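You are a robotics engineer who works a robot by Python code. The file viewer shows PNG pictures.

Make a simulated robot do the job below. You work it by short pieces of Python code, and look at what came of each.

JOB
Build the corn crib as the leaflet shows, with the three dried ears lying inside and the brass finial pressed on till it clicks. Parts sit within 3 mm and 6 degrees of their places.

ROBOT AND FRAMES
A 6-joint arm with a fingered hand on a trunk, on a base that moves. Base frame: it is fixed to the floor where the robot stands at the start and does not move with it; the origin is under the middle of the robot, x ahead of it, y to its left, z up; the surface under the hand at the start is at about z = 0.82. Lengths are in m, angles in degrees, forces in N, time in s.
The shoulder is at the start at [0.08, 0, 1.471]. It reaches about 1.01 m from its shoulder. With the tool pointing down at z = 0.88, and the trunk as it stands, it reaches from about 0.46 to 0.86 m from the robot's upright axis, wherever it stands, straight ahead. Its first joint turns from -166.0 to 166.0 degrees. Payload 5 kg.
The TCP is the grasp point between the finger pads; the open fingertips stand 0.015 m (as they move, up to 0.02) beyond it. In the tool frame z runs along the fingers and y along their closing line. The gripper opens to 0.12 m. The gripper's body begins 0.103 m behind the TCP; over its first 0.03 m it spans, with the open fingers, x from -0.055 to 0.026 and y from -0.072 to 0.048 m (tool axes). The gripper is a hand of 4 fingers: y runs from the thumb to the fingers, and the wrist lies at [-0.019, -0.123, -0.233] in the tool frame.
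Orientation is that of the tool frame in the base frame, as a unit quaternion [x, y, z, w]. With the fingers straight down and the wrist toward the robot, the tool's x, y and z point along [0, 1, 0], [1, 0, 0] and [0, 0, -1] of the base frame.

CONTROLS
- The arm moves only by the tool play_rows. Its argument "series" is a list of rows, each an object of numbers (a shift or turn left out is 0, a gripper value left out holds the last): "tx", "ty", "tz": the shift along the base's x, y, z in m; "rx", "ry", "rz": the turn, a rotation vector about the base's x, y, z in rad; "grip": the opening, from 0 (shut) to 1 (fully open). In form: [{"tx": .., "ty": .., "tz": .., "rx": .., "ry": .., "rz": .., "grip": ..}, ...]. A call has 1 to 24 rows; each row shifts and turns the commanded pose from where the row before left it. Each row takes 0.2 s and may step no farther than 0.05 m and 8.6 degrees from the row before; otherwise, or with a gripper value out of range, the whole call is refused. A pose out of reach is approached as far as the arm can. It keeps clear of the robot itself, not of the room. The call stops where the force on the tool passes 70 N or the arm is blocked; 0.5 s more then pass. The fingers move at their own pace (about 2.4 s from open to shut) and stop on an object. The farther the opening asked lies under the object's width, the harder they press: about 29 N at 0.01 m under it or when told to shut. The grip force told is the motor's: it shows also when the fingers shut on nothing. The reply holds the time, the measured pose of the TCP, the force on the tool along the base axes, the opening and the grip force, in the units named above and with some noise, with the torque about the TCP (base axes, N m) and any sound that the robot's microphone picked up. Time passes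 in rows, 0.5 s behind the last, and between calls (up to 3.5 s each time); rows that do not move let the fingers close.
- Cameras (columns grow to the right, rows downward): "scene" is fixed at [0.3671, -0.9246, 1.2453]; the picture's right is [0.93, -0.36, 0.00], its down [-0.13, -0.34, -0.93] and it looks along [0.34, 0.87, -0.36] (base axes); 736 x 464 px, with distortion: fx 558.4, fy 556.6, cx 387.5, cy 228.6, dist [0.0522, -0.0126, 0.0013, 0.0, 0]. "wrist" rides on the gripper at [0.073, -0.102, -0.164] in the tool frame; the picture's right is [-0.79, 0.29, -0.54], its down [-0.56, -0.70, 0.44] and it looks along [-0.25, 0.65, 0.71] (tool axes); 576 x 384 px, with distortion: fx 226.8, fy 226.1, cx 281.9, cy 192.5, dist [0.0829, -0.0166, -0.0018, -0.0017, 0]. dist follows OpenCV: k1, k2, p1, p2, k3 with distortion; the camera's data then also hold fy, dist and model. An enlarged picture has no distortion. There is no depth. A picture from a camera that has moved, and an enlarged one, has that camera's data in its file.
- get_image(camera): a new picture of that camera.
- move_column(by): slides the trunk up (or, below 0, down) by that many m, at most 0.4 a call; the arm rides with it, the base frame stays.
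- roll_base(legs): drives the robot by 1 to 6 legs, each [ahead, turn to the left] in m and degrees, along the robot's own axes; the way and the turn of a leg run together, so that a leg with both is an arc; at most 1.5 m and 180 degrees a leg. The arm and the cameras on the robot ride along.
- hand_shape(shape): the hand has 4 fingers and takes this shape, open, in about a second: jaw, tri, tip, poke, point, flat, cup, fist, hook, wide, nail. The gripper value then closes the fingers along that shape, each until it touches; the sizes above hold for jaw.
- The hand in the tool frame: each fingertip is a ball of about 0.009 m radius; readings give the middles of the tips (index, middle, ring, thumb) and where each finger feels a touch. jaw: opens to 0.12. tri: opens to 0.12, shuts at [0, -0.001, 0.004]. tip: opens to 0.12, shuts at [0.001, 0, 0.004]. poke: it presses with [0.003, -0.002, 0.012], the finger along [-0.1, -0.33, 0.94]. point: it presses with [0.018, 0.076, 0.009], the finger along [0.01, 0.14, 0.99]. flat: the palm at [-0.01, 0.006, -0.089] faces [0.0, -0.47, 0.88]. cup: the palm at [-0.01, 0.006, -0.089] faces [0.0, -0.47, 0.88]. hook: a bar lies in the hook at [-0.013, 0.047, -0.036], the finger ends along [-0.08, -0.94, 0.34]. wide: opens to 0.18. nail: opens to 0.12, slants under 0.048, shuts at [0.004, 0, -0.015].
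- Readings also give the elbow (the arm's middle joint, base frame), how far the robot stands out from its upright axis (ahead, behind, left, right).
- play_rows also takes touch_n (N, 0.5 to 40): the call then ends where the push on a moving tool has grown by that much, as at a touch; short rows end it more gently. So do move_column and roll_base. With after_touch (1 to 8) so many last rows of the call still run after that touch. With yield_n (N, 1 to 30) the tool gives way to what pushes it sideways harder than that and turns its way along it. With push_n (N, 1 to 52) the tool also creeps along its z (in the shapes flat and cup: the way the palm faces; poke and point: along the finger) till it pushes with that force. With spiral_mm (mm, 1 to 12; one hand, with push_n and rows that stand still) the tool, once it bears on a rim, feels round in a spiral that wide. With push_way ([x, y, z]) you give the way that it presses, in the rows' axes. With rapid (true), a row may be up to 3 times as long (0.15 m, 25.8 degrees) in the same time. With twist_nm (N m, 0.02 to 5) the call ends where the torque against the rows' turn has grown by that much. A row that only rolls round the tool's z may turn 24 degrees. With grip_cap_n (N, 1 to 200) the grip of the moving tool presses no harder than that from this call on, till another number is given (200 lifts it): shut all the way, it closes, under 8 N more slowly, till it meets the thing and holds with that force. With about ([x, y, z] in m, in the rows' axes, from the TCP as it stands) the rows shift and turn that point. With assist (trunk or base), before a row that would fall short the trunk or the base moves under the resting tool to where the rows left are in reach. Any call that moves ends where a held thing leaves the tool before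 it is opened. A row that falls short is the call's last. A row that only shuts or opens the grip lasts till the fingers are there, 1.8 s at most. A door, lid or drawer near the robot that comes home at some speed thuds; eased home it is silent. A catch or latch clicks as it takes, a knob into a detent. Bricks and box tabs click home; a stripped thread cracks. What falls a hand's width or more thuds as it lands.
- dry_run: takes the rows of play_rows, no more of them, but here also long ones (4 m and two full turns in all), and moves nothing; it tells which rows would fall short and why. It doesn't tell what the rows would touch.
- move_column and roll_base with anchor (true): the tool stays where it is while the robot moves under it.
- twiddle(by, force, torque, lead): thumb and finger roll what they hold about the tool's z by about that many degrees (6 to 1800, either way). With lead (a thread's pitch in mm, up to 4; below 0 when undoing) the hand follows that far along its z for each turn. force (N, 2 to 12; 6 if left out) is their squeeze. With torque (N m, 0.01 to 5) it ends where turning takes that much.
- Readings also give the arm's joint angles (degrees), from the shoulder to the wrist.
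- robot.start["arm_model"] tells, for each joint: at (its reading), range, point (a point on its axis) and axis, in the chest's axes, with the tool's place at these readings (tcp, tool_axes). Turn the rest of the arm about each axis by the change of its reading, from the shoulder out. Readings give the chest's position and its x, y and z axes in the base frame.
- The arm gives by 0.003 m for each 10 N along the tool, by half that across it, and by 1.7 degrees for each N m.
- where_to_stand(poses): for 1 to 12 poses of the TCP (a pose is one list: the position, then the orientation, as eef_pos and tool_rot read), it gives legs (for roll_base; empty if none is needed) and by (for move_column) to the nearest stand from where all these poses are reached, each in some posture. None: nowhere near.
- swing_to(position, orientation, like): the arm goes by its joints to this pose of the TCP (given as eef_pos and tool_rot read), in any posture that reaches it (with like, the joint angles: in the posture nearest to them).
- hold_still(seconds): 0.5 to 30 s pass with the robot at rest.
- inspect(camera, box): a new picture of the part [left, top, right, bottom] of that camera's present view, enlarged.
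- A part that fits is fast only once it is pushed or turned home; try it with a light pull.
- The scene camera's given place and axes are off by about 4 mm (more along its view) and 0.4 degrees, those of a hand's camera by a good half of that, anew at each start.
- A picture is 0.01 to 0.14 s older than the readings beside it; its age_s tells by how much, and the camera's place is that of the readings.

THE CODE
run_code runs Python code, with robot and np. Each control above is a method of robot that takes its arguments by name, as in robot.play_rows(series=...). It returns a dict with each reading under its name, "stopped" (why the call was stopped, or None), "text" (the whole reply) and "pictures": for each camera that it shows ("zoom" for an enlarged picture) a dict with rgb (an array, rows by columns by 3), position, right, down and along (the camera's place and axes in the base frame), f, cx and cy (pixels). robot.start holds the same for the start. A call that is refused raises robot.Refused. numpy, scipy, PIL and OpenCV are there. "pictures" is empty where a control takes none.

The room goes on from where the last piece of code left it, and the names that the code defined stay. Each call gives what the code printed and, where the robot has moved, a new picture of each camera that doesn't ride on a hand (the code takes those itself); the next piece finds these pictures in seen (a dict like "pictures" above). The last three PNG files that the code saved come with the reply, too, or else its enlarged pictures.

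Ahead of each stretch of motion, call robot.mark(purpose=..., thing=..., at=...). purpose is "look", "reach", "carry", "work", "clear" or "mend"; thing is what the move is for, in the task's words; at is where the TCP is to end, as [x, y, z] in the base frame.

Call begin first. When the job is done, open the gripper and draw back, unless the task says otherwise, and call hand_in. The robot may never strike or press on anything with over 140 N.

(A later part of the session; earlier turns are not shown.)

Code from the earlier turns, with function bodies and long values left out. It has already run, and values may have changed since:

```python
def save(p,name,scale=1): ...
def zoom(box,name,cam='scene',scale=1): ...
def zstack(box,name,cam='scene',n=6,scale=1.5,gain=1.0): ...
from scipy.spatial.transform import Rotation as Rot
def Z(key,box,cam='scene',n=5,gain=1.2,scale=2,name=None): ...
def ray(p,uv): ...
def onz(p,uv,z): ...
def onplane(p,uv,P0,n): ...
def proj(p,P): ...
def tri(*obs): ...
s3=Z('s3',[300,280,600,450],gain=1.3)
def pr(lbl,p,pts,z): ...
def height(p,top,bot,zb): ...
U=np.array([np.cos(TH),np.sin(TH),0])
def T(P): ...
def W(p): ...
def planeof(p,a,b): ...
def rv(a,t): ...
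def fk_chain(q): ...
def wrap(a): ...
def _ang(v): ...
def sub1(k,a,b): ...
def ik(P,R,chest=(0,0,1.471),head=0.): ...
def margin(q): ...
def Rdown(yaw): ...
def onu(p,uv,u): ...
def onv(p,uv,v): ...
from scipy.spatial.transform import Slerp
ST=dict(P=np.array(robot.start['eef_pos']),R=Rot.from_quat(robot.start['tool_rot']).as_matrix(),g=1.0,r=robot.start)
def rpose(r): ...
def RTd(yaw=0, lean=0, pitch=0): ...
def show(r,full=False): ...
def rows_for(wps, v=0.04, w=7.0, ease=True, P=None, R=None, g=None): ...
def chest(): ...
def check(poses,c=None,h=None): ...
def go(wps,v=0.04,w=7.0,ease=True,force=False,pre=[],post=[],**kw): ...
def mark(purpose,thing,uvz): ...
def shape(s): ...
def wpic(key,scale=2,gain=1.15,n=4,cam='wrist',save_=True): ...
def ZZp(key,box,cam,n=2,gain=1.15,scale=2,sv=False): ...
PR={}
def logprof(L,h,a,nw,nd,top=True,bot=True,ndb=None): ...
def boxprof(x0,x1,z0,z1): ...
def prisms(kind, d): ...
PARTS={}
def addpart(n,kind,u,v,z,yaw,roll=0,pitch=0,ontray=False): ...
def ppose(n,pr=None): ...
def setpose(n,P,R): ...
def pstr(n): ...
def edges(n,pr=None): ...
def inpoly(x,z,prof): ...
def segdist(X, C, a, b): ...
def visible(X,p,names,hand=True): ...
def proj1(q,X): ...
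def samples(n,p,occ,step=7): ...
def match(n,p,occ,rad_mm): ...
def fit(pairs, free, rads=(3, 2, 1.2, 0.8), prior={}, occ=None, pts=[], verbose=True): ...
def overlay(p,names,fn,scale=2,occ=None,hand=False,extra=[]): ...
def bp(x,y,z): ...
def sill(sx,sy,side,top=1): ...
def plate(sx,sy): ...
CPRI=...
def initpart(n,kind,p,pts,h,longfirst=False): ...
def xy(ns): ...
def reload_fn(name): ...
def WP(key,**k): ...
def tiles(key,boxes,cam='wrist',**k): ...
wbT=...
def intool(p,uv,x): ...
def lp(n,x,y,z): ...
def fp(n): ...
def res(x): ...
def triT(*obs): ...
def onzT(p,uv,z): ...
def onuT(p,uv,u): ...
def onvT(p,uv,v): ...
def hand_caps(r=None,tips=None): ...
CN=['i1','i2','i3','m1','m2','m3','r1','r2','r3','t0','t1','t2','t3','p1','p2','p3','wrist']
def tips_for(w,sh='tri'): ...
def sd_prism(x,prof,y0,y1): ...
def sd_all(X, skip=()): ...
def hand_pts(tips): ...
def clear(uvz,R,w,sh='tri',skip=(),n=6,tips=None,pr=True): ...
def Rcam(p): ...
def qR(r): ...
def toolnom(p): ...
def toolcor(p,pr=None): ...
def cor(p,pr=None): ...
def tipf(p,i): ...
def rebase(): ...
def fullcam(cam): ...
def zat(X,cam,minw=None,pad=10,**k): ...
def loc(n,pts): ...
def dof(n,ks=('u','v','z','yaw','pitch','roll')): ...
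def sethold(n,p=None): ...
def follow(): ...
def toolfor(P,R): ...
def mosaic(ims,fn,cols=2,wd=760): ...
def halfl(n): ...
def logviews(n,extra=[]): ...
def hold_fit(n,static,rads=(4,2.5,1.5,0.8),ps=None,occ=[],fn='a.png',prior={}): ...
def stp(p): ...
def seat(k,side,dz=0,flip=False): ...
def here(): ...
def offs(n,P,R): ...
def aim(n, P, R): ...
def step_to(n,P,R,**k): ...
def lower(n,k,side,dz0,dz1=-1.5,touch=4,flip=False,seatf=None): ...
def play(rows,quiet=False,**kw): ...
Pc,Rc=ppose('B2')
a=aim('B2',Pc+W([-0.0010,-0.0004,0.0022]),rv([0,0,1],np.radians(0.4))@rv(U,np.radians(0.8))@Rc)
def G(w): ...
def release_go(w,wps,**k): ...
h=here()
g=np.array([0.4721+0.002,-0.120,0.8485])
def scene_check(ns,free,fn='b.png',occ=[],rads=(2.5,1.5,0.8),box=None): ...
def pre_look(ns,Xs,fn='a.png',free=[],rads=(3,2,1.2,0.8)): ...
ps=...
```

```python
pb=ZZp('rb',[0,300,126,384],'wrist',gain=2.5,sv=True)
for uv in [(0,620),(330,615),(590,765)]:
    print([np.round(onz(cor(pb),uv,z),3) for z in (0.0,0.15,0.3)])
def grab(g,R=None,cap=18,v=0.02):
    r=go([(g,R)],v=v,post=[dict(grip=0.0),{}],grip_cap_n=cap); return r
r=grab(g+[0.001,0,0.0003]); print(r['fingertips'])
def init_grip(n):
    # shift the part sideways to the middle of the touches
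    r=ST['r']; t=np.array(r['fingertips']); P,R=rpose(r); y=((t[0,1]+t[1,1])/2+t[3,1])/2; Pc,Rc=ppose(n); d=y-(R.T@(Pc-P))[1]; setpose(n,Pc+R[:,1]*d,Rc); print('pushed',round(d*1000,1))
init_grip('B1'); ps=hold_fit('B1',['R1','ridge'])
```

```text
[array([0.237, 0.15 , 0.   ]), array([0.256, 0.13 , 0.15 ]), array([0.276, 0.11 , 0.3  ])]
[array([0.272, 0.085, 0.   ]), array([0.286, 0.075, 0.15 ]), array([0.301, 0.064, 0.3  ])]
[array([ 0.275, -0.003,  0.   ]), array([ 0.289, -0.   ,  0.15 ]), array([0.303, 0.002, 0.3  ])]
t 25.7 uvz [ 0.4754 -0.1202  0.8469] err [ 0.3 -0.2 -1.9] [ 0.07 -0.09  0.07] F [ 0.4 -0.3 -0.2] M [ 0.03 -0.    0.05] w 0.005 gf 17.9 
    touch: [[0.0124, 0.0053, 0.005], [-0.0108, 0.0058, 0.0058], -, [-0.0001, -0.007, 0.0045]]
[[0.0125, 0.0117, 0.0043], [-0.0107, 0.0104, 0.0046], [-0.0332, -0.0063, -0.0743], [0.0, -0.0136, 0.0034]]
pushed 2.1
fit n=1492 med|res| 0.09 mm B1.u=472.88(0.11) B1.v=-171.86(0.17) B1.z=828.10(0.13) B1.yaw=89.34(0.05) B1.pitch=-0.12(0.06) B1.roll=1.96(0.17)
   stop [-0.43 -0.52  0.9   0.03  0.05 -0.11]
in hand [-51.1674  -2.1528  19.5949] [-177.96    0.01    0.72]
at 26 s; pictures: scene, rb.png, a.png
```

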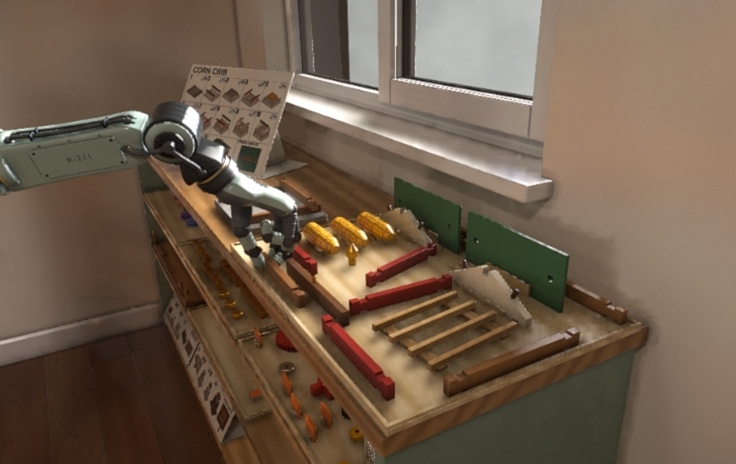

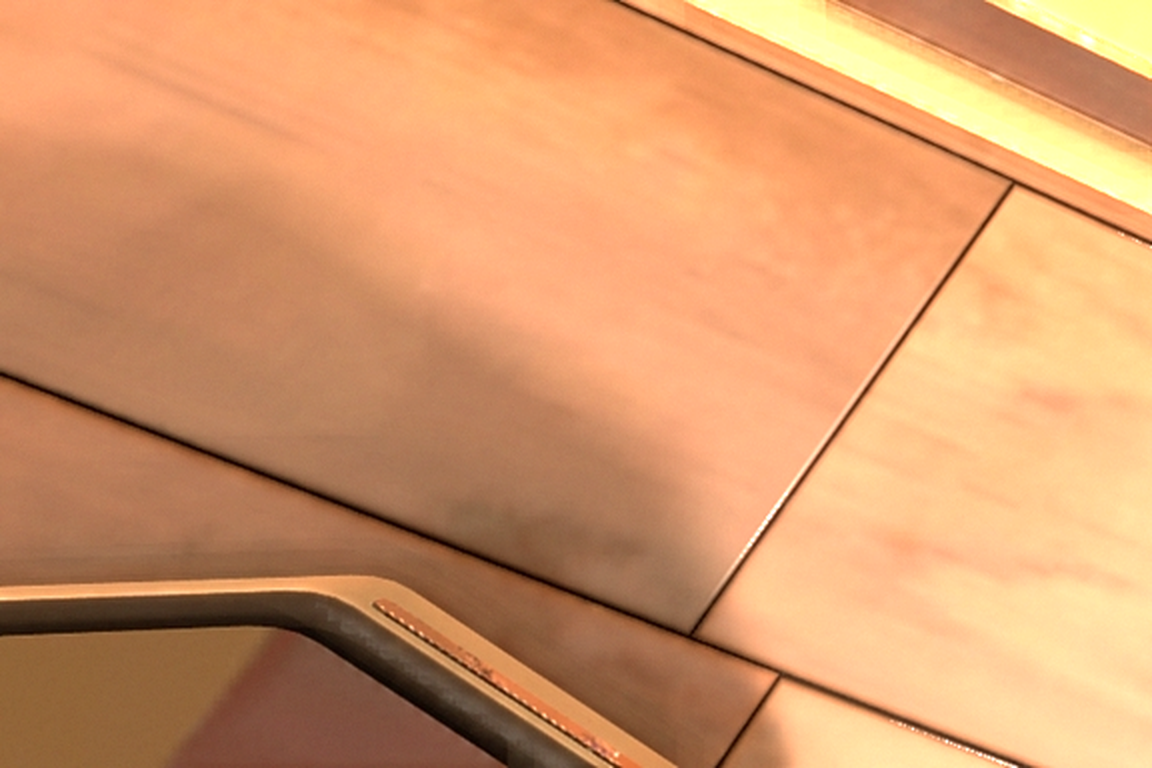

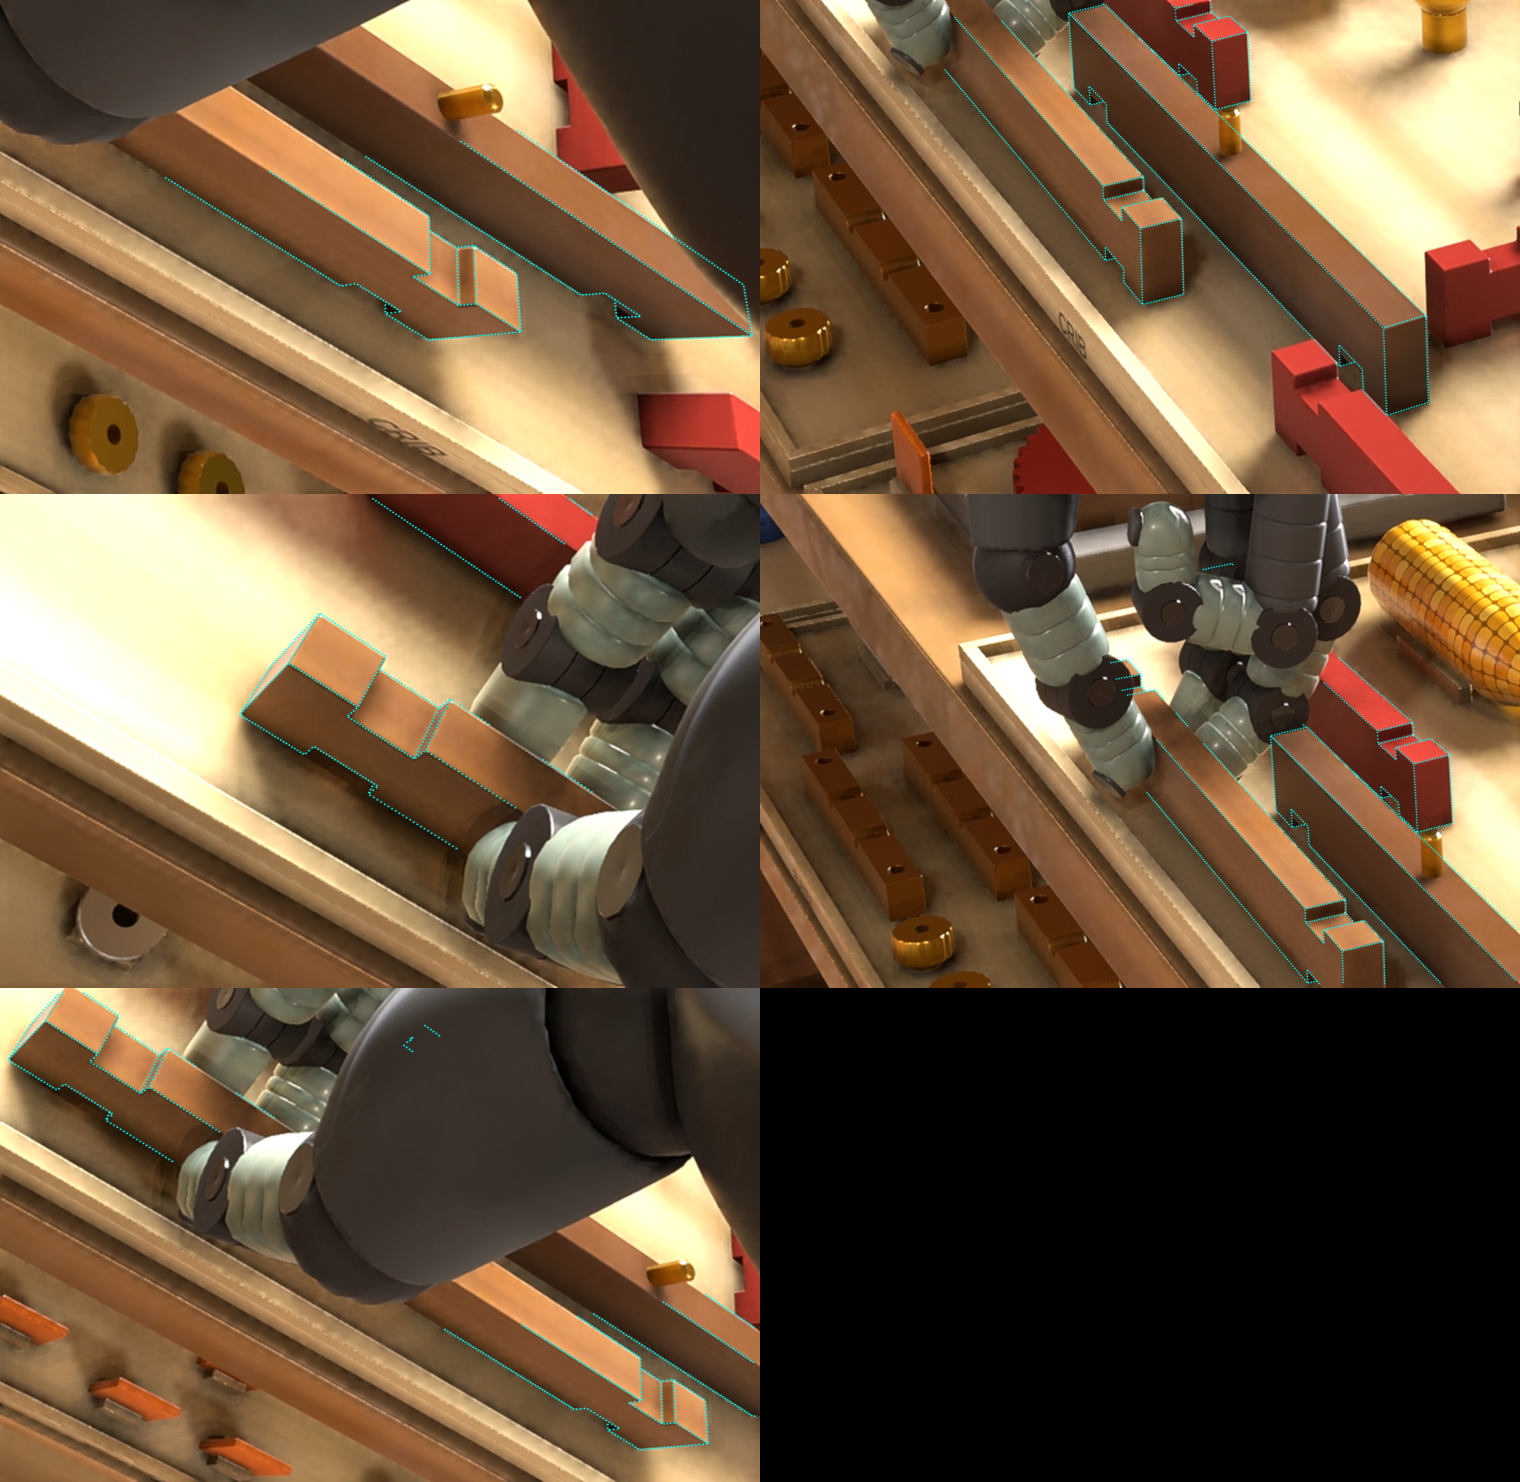

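```python
def rows_for(wps,v=0.04,w=7.0,ease=True,P=None,R=None,g=None):
    P=ST['P'] if P is None else P; R=ST['R'] if R is None else R; g=ST['g'] if g is None else g
    Ps=[P];Rs=[R];gs=[g];vs=[]
    for wp in wps:
        wp=list(wp)+[None]*(4-len(wp)); vs.append(wp[3] or v)
        Ps.append(W(wp[0]) if wp[0] is not None else Ps[-1]); Rs.append(wp[1] if wp[1] is not None else Rs[-1]); gs.append(wp[2]/0.12 if wp[2] is not None else gs[-1])
    Ps=np.array(Ps)
    d=[max(np.linalg.norm(Ps[i+1]-Ps[i])/vs[i],np.degrees(Rot.from_matrix(Rs[i+1]@Rs[i].T).magnitude())/w,abs(gs[i+1]-gs[i])/0.09 if ease else 0,1e-3) for i in range(len(wps))]
    s=np.r_[0,np.cumsum(d)]; L=s[-1]
    if ease and L>1:
        n=int(np.ceil(L+1.4)); wt=np.ones(n); wt[0]=0.45; wt[-1]=0.35
        if n>3: wt[-2]=0.8
    else: n=max(1,int(np.ceil(L-1e-6))); wt=np.ones(n)
    ss=np.cumsum(wt)/wt.sum()*L; ss[-1]=L
    sl=Slerp(s,Rot.from_matrix(np.array(Rs))); rows=[]; poses=[]; Pp,Rp=P,R
    for x in ss:
        Pn=np.array([np.interp(x,s,Ps[:,k]) for k in range(3)]); Rn=sl(x).as_matrix(); gn=float(np.interp(x,s,gs))
        t=Pn-Pp; r=Rot.from_matrix(Rn@Rp.T).as_rotvec()
        row=dict(tx=float(t[0]),ty=float(t[1]),tz=float(t[2]),rx=float(r[0]),ry=float(r[1]),rz=float(r[2]))
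        if max(gs)-min(gs)>1e-6: row['grip']=float(np.clip(gn,0,1))
        rows.append(row); poses.append((Pn,Rn,gn)); Pp,Rp=Pn,Rn
    return rows,poses
def score(n,ps,static):
    ms=[m for p in ps for m in [match(n,p,[n]+static,1.0)] if m]; tot=sum(len(samples(n,p,[n]+static)[0]) for p in ps); g=0
    for m in ms:
        A,B=edges(n); X=A[m['I']]+(B-A)[m['I']]*m['S'][:,None]; d=((proj1(cor(m['p']),X)-m['uv'])*m['nr']).sum(1)/m['ppm']; g+=(abs(d)<0.35).sum()
    return round(g/max(tot,1),2)
def hold_fit(n,static,rads=(4,2.5,1.5,0.8),ps=None,occ=[],fn='a.png',prior={},alts=[]):
    ps=ps or logviews(n); wp=[p for p in ps if p['cam']=='wrist']; sk=stp(wp[0])
    if static:
        for k in sk: PR[k]=0.
        fit([(p,static) for p in wp],sk,rads=(3,1.8,1.0),prior={k:CPRI[k] for k in sk},occ=[n]+occ,verbose=False)
    s0={k:PR[k] for k in sk}; P0,R0_=ppose(n); best=None
    Pt,Rt=toolcor(wp[0]); Pn,Rn=rpose(wp[0]['r']); starts=[(P0+Pt-Pn,R0_)]+list(alts)
    for P,R in starts:
        PR.update(s0); setpose(n,P,R)
        pri={k:CPRI[k] for k in sk}; pri.update({k:(PR[k],s) for k,s in zip(dof(n),(4,4,4,4,4,6))}); pri.update(prior)
        fit([(p,[n]+static) for p in ps],sk+dof(n),rads=rads,prior=pri,occ=occ,verbose=False)
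        sc=(score(n,wp,static+occ),score(n,[p for p in ps if p['cam']=='scene'],static+occ))
        if best is None or sum(sc)>sum(best[0]): best=(sc,{k:PR[k] for k in sk+dof(n)})
    PR.update(best[1]); Pt,Rt=toolcor(wp[0])
    print('score',best[0],pstr(n),'| stop',np.round([PR[k] for k in sk],1),'true-cmd',np.round(T(Pt-ST['P'])*1000,1))
    sethold(n,wp[0])
    if fn: mosaic([overlay(p,[n]+static,None,occ=occ) for p in ps][:4],fn,wd=640)
    return ps
def ends(n,P,R,a=None):
    a=a or {'B':85,'ridge':85,'R':68,'gable':68,'floor':78,'board':85}[PARTS[n]['kind']]; Pc,Rc=ppose(n)
    e=[T(Pc+Rc@[s*a/1000,0,0]-P-R@[s*a/1000,0,0])*1000 for s in (-1,1)]; print('ends off',np.round(e[0],2),np.round(e[1],2),'roll',round(np.degrees((R.T@Rot.from_matrix(Rc@R.T).as_rotvec())[0]),1)); return np.array(e)
tp,tR=toolfor(*seat(0,-1,12)); mark('carry','second brown log',toolfor(*seat(0,-1))[0])
h=here()
r=go([(h+[0,0,0.03],None,None,0.025),(h+[0.003,0.03,0.058],None),(tp+[-0.004,-0.04,0.03],tR),(tp+[0,0,0.014],tR,None,0.02),(tp,tR,None,0.006)],v=0.04)
follow(); ps=hold_fit('B1',['base','B2']); ends('B1',*seat(0,-1));
```

```text
t 29.1 uvz [0.5116 0.2201 0.8772] err [-1.4 -0.2 -1.8] [-0.04  0.01  0.09] F [-0.5  0.4 -1. ] M [ 0.04 -0.01  0.01] w 0.005 gf 17.8 
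    touch: [[0.0105, 0.0052, 0.0051], [-0.0098, 0.0049, 0.005], -, [-0.0003, -0.0075, 0.0053]]
score (np.float64(0.94), np.float64(0.8)) B1 u 510.86 v 168.24 z 857.26 yaw 87.50 pitch -1.01 roll 0.64 | stop [ 2.  -0.8  0.7  0.  -0.   0. ] true-cmd [ 0.6 -1.  -1.1]
in hand [-51.0088  -2.9427  20.5446] [-177.33    0.97    1.85]
ends off [-1.61 -0.81  8.42] [ 1.44 -0.94 11.43] roll 0.6
at 29 s; pictures: scene, a.png
```

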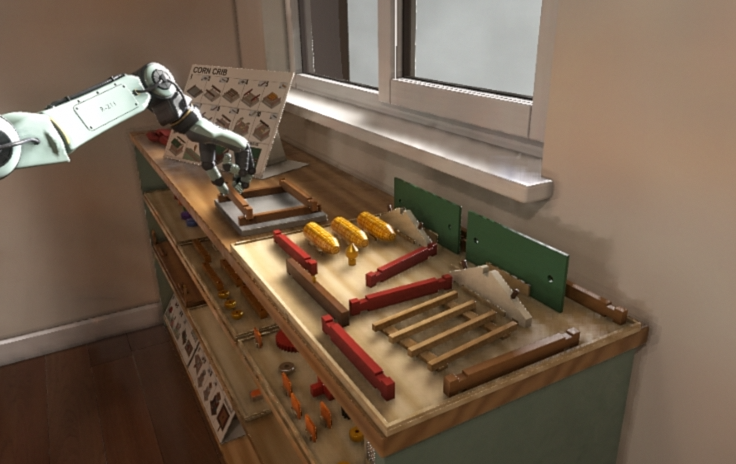

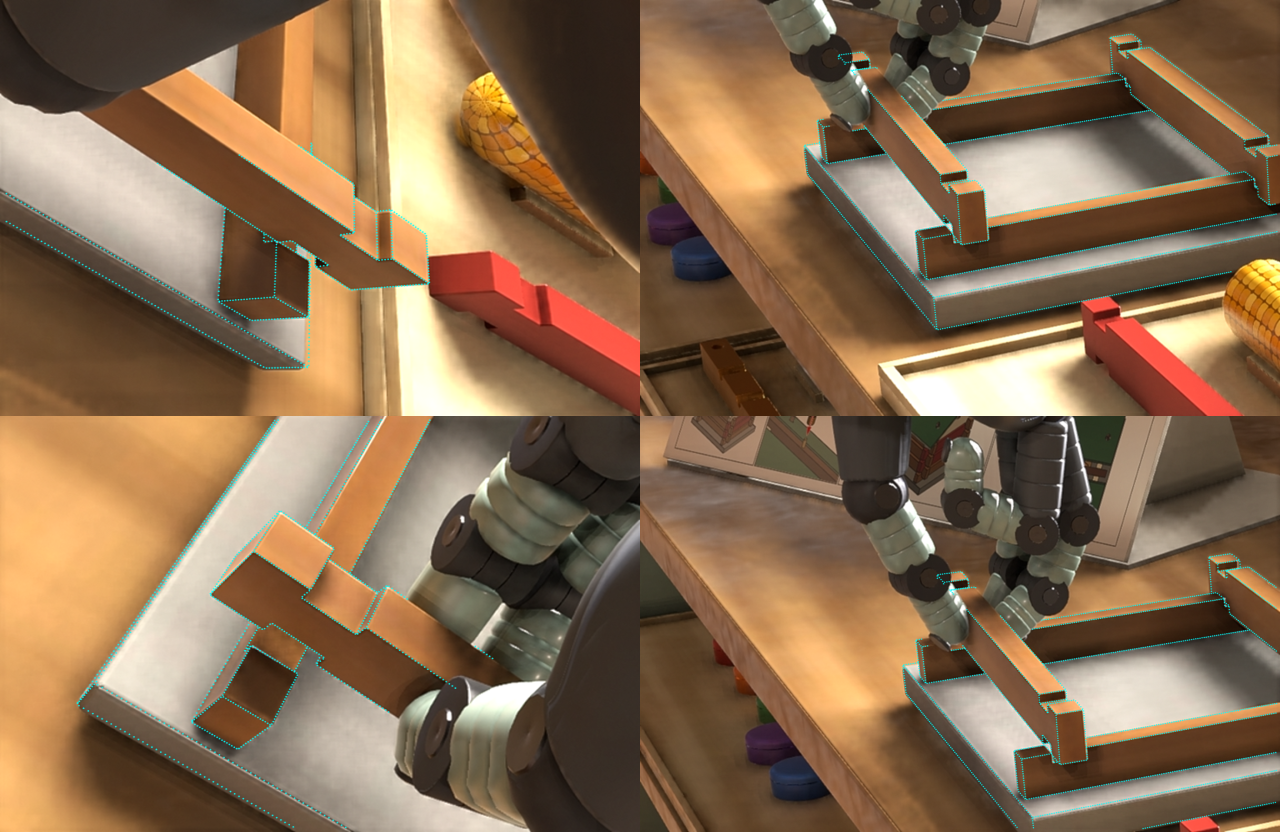

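```python
def approach(n,sf,dzs,v=0.003):
    wps=[aim(n,*sf(dz)) for dz in dzs]; rows=[];P,R=ST['P'],ST['R']
    for a in wps:
        rr,_=rows_for([a],v=v,w=1.5,ease=False,P=P,R=R); rows+=rr; P,R=W(a[0]),a[1]
    r=play(rows); setpose(n,*sf(dzs[-1])); return r
sf=lambda dz=0:seat(0,-1,dz)
approach('B1',sf,[9.3,6.5])
ps=hold_fit('B1',['base','B2'],rads=(2.5,1.5,0.8)); ends('B1',*sf());
```

```text
t 30.0 uvz [0.5117 0.2201 0.8753] err [-0.3 -1.5  0.7] [ 0.02 -0.02  0.03] F [-0.3 -0.  -0.5] M [0.03 0.06 0.  ] w 0.005 gf 18.2 
    touch: [[0.0104, 0.0044, 0.0048], [-0.01, 0.0054, 0.0044], -, [0.0001, -0.0069, 0.0045]]
score (np.float64(0.94), np.float64(0.76)) B1 u 512.18 v 169.58 z 854.87 yaw 88.50 pitch -0.05 roll 0.03 | stop [ 2.2  0.9 -0.7  0.  -0.   0. ] true-cmd [ 1.9 -0.6  0. ]
in hand [-51.0377  -2.9776  20.4809] [-177.26    0.91    1.87]
ends off [1.19 0.46 7.46] [1.27 0.46 7.6 ] roll 0.0
at 30 s; pictures: scene, a.png
```

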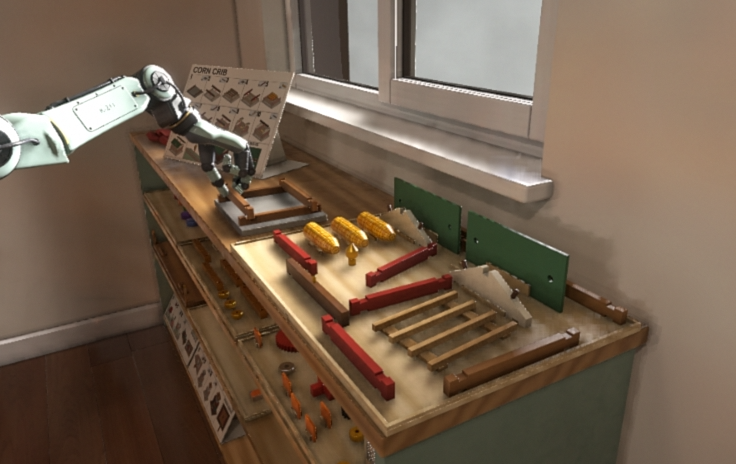

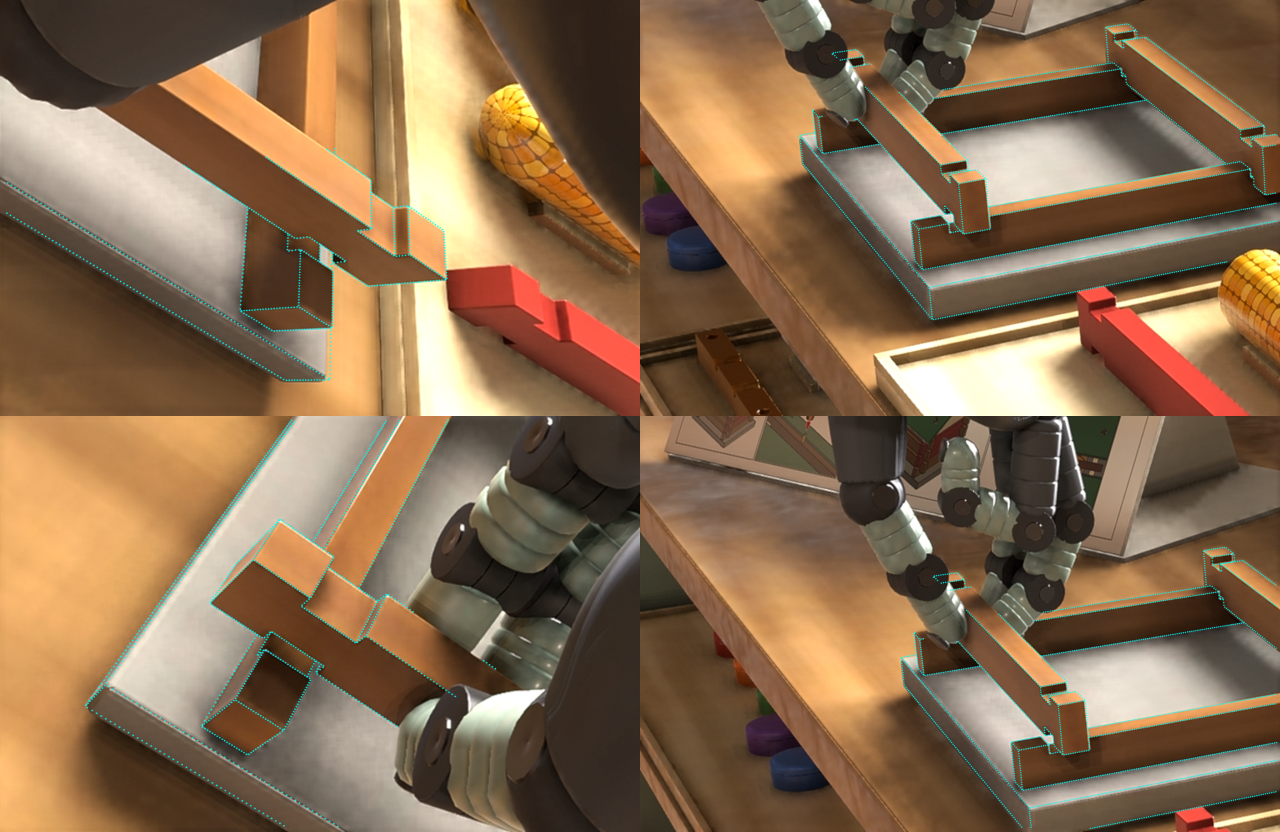

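```python
r=lower('B1',0,-1,6.3,dz1=-1.0,touch=3)
ps=hold_fit('B1',['base','B2'],rads=(2.5,1.5,0.8),alts=[sf()]); ends('B1',*sf());
```

```text
t 31.6 uvz [0.5108 0.2206 0.8674] err [ 0.1 -0.5  0. ] [ 0.07  0.01 -0.  ] F [1.  0.3 0.2] M [ 0.03 -0.01  0.02] w 0.005 gf 17.9 STOP:stopped in row 4: the force on the tool changed by as much as was asked; the commanded pose now lies on the row's line, as far along as the tool got
    touch: [[0.0106, 0.005, 0.0061], [-0.0105, 0.0055, 0.0046], -, [-0.0001, -0.0071, 0.0037]]
score (np.float64(0.94), np.float64(0.74)) B1 u 510.70 v 169.66 z 847.83 yaw 88.47 pitch -0.06 roll 0.32 | stop [ 1.7  0.4 -0.   0.  -0.   0. ] true-cmd [ 1.8 -0.1  0. ]
in hand [-50.9716  -3.0747  20.3143] [-176.96    0.96    1.87]
ends off [-0.34  0.54  0.4 ] [-0.16  0.53  0.59] roll 0.3
at 32 s; pictures: scene, a.png
```

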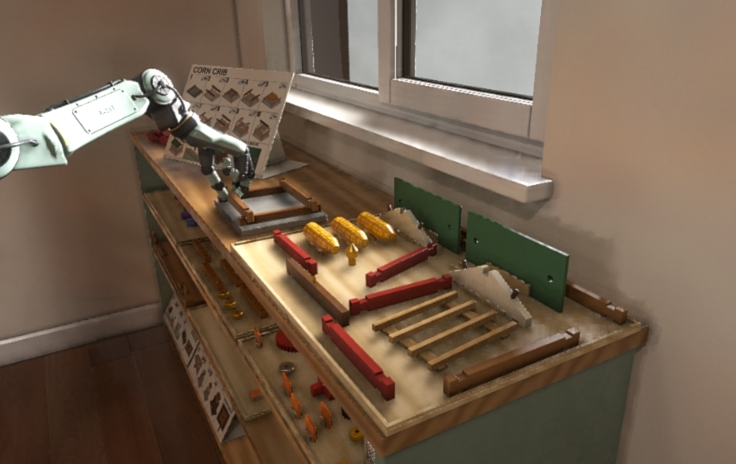

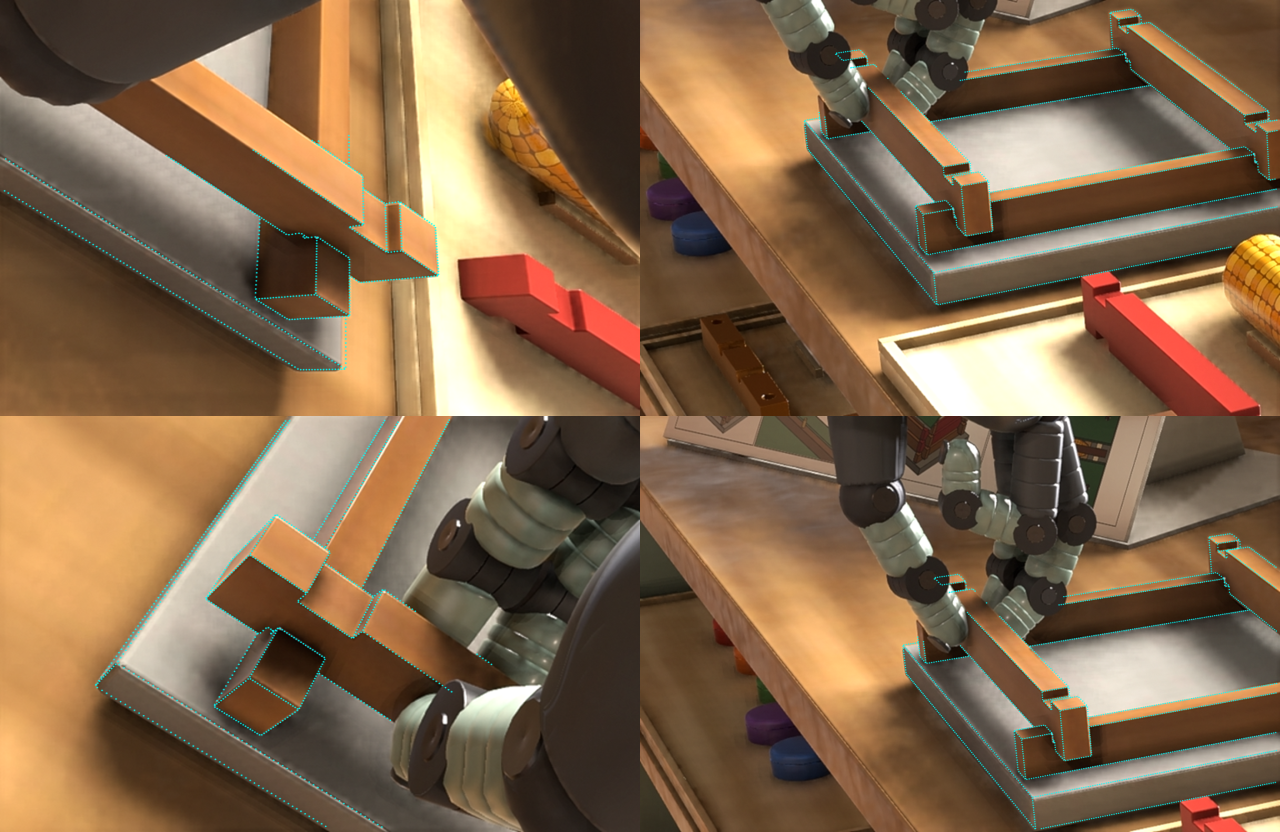

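```python
PR['nd']=3.78
print(pstr('floor'))
fit([(s3,['floor']),(wbT[3],['floor']),(wbT[4],['floor'])],['fa','fc','fW','fb'],rads=(3,2,1),occ=['R3'])
fy=PR['floor.yaw']; Rg=RTd(fy-90); c=T(ppose('floor')[0])
for w in (0.052,0.055):
  for dz in (0.016,0.017): clear(c+[0,0,dz],Rg,w,n=4)
X,Rr,N=hand_pts(tips_for(0.053)); d=sd_all(W(c+[0,0,0.0165])+X@Rg.T)['floor']-Rr
print({n:round(min(x for x,m in zip(d,N) if m==n),1) for n in CN[:13]})
b=T(ppose('base')[0])
for w in (0.044,0.053):
  for dz in (0.0165,0.019): clear(b+[0,0,dz],RTd(-1.47),w,n=3)
print(check([(W(c+[0,0,dz]),Rg,0) for dz in (0.016,0.06)]))
```

```text
floor u 610.43 v -442.77 z 827.82 yaw 6.85 pitch 0.00 roll 0.00
fit n=1083 med|res| 0.23 mm fa=58.09(0.08) fc=15.92(0.15) fW=122.01(0.33) fb=5.86(0.08)
[ 610.4 -442.8  843.8] [(-0.9, 'floor', 'm3'), (2.1, 'trayf', 'i3'), (6.1, 'table', 'i3'), (37.7, 'B3', 'm2')]
[ 610.4 -442.8  844.8] [(-0.1, 'floor', 'm3'), (3.1, 'trayf', 'i3'), (7.1, 'table', 'i3'), (38.0, 'B3', 'm2')]
[ 610.4 -442.8  843.8] [(-1.6, 'floor', 'm3'), (2.1, 'trayf', 'i3'), (6.1, 'table', 'i3'), (36.8, 'B3', 'm2')]
[ 610.4 -442.8  844.8] [(-0.8, 'floor', 'm3'), (3.1, 'trayf', 'i3'), (7.1, 'table', 'i3'), (37.2, 'B3', 'm2')]
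{'i1': np.float64(31.0), 'i2': np.float64(1.9), 'i3': np.float64(1.9), 'm1': np.float64(32.5), 'm2': np.float64(0.0), 'm3': np.float64(-0.7), 'r1': np.float64(29.3), 'r2': np.float64(29.8), 'r3': np.float64(36.8), 't0': np.float64(62.5), 't1': np.float64(50.0), 't2': np.float64(10.7), 't3': np.float64(2.5)}
[579.  167.4 854.2] [(1.3, 'B2', 'm2'), (2.3, 'base', 'i3'), (8.2, 'B1', 't2')]
[579.  167.4 856.7] [(2.1, 'B2', 'm2'), (4.8, 'base', 'i3'), (9.0, 'B1', 't2')]
[579.  167.4 854.2] [(-1.9, 'B2', 'm2'), (2.3, 'base', 'i3'), (5.1, 'B1', 't2')]
[579.  167.4 856.7] [(-0.6, 'B2', 'm2'), (4.8, 'base', 'i3'), (6.1, 'B1', 't2')]
[50 45]
at 32 s; pictures: none, as the robot has not moved
```

```python
h=here(); mark('clear','second brown log',h+[0,0,0.03])
r=release_go(0.024,[(h+[0,0,0.03],None)],v=0.025); setpose('B1',*seat(0,-1))
g=c+[0,0,0.0166]; mark('reach','slatted floor',g)
r=go([(h+[0.01,-0.05,0.06],None),(g+[-0.01,0.06,0.065],Rg,0.052),(g+[0,0,0.04],Rg,None,0.025),(g+[0,0,0.022],Rg,None,0.01)],v=0.045,w=7.5)
print(r['fingertips'])
ps=pre_look(['floor','B3','G2','P2','R3','B4'],[loc('floor',[[78,-61,0],[78,61,16],[20,0,0]]),loc('floor',[[-78,-61,0],[-78,61,16]]),loc('B3',[[105,0,0],[0,0,20]]),loc('B4',[[-105,0,0],[-40,0,20]])],free=xy(['floor']))
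WP('we'); scene_check(['B1','B2','base'],dof('B1',('u','z','yaw','pitch'))+dof('B2',('u','z','yaw','pitch'))); ends('B1',*seat(0,-1)); ends('B2',*seat(0,1));
```

```text
t 33.9 uvz [0.5092 0.2203 0.8975] err [-1.5 -0.9  0.1] [ 0.07  0.01 -0.  ] F [-0.2 -0.5 -0.2] M [ 0.02 -0.02 -0.02] w 0.0235 gf 0.0 
t 38.2 uvz [ 0.6118 -0.4429  0.8662] err [ 1.4 -0.2 -0.2] [-0.23 -0.11 -0.03] F [-0.4 -0.7  0.1] M [ 0.03 -0.05  0.  ] w 0.0497 gf 0.0 
[[0.0118, 0.0356, 0.0049], [-0.0103, 0.0357, 0.0049], [-0.0332, -0.0075, -0.066], [0.0001, -0.0356, 0.0031]]
fit n=1305 med|res| 0.21 mm floor.u=610.91(0.07) floor.v=-442.47(0.14) floor.yaw=6.86(0.05)
   stop [-1.16 -0.67 -0.18  0.13  0.   -0.03] true-cmd [ 0.19 -0.85 -0.39] [-0.02 -0.03 -0.11]
fit n=766 med|res| 0.15 mm B1.u=510.51(0.09) B1.z=848.08(0.10) B1.yaw=88.45(0.06) B1.pitch=-0.07(0.07) B2.u=646.97(0.12) B2.z=847.87(0.11) B2.yaw=88.44(0.07) B2.pitch=-0.07(0.07)
ends off [-0.56  0.    0.24] [-0.32 -0.    0.44] roll -0.0
ends off [-0.14  0.    0.03] [ 0.14 -0.    0.23] roll -0.0
at 38 s; pictures: scene, a.png, we.png, b.png
```

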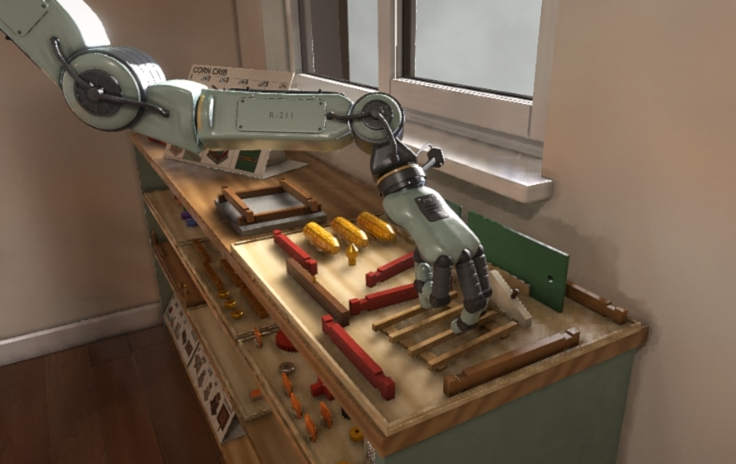

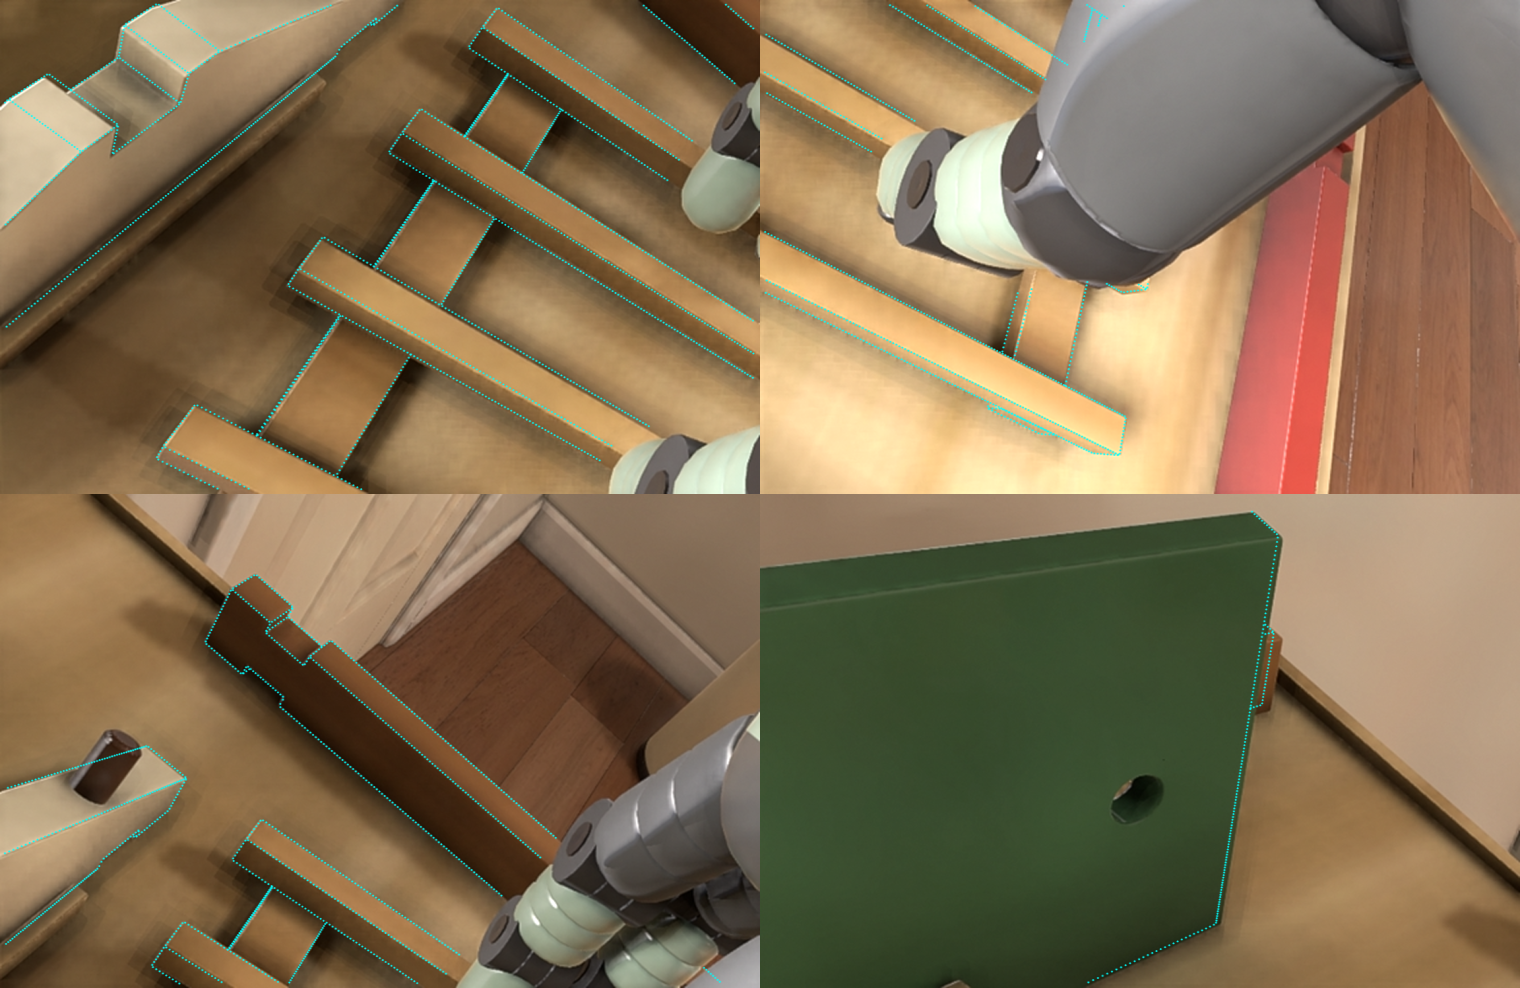

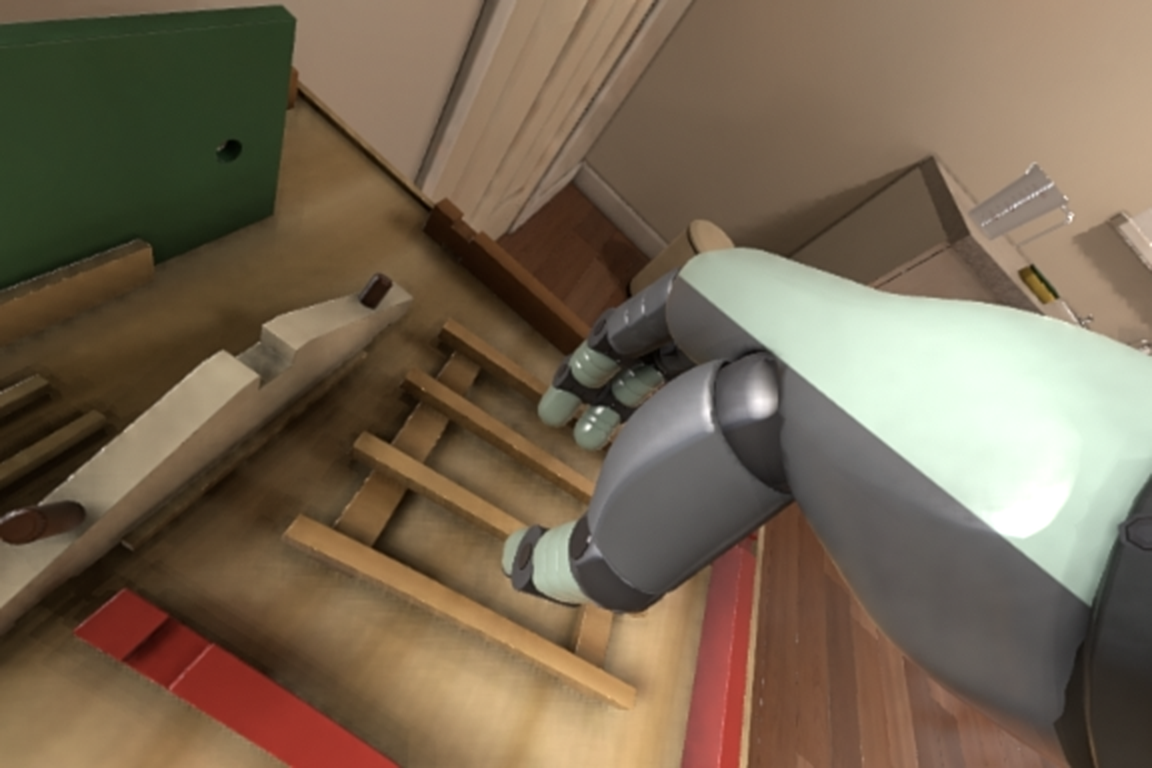

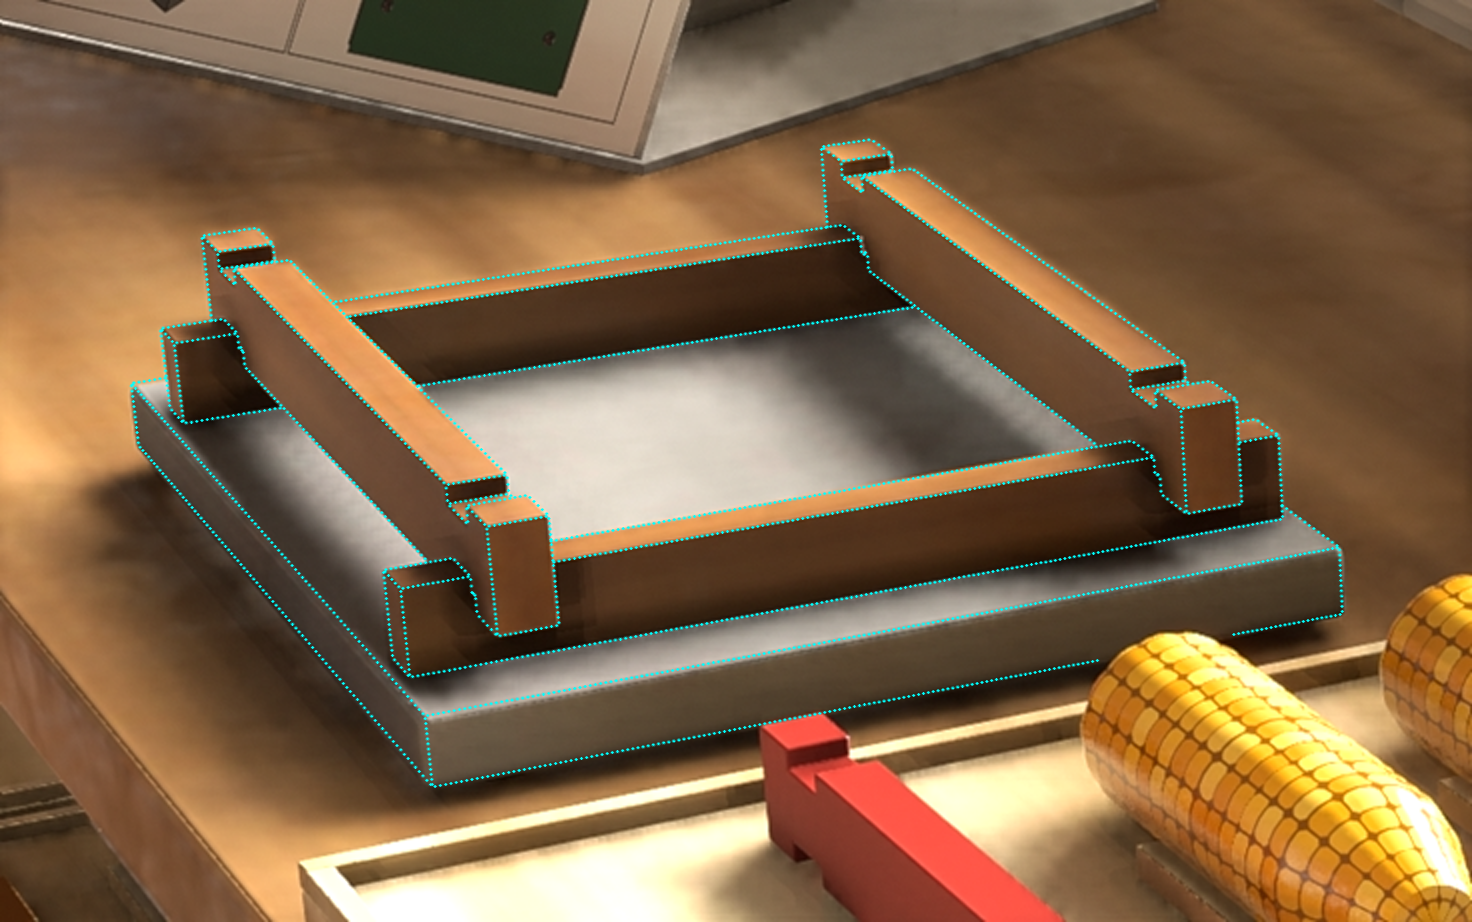

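```python
KEEPF=[(p,['floor','B3','G2','P2','R3']) for p in ps]
r=go([(g+[0,0.0013,0.0],None)],v=0.005,touch_n=3)
r=play([dict(grip=0.0),{}],grip_cap_n=16); print(r['fingertips'])
def floorviews():
    ps=[zat(loc('floor',[[x,y,z] for x in (s*78,s*35) for y in ys for z in (0,16)]),'wrist',minw=170) for s,ys in ((1,(-61,0)),(1,(0,61)),(-1,(-61,61)))]
    ps.insert(1,zat(loc('floor',[[x,y,z] for x in (-78,78) for y in (-61,61) for z in (-20,16)]),'scene')); return [p for p in ps if p]
ps=hold_fit('floor',['B3','G2','R3'],ps=floorviews())
```

```text
t 39.9 uvz [ 0.6115 -0.443   0.8455] err [ 1.  -1.5  1.1] [-0.35 -0.11 -0.03] F [-0.8  0.3  0.9] M [-0.1  -0.   -0.06] w 0.0511 gf 0.0 
    touch: [-, [-0.011, 0.0524, 0.002], -, -]
t 41.0 uvz [ 0.6101 -0.4425  0.8449] err [-0.3 -1.   0.5] [-0.23  0.01 -0.14] F [-0.4  1.2  0.5] M [-0.06 -0.01  0.  ] w 0.0417 gf 16.2 
    touch: [[0.0109, 0.023, 0.0051], [-0.0115, 0.0225, 0.0048], -, [0.0002, -0.0238, 0.0032]]
[[0.0114, 0.0296, 0.0046], [-0.0118, 0.029, 0.0047], [-0.0327, -0.0072, -0.0694], [-0.0007, -0.0302, 0.0033]]
score (np.float64(0.59), np.float64(0.75)) floor u 610.62 v -441.86 z 827.56 yaw 6.94 pitch -0.17 roll -0.01 | stop [ 0.4  0.2 -0.2  0.2 -0.1 -0.1] true-cmd [ 0.1 -0.8  0.3]
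in hand [ 0.1096 -0.4073 17.1409] [-179.98    0.09   -0.27]
at 41 s; pictures: scene, a.png
```

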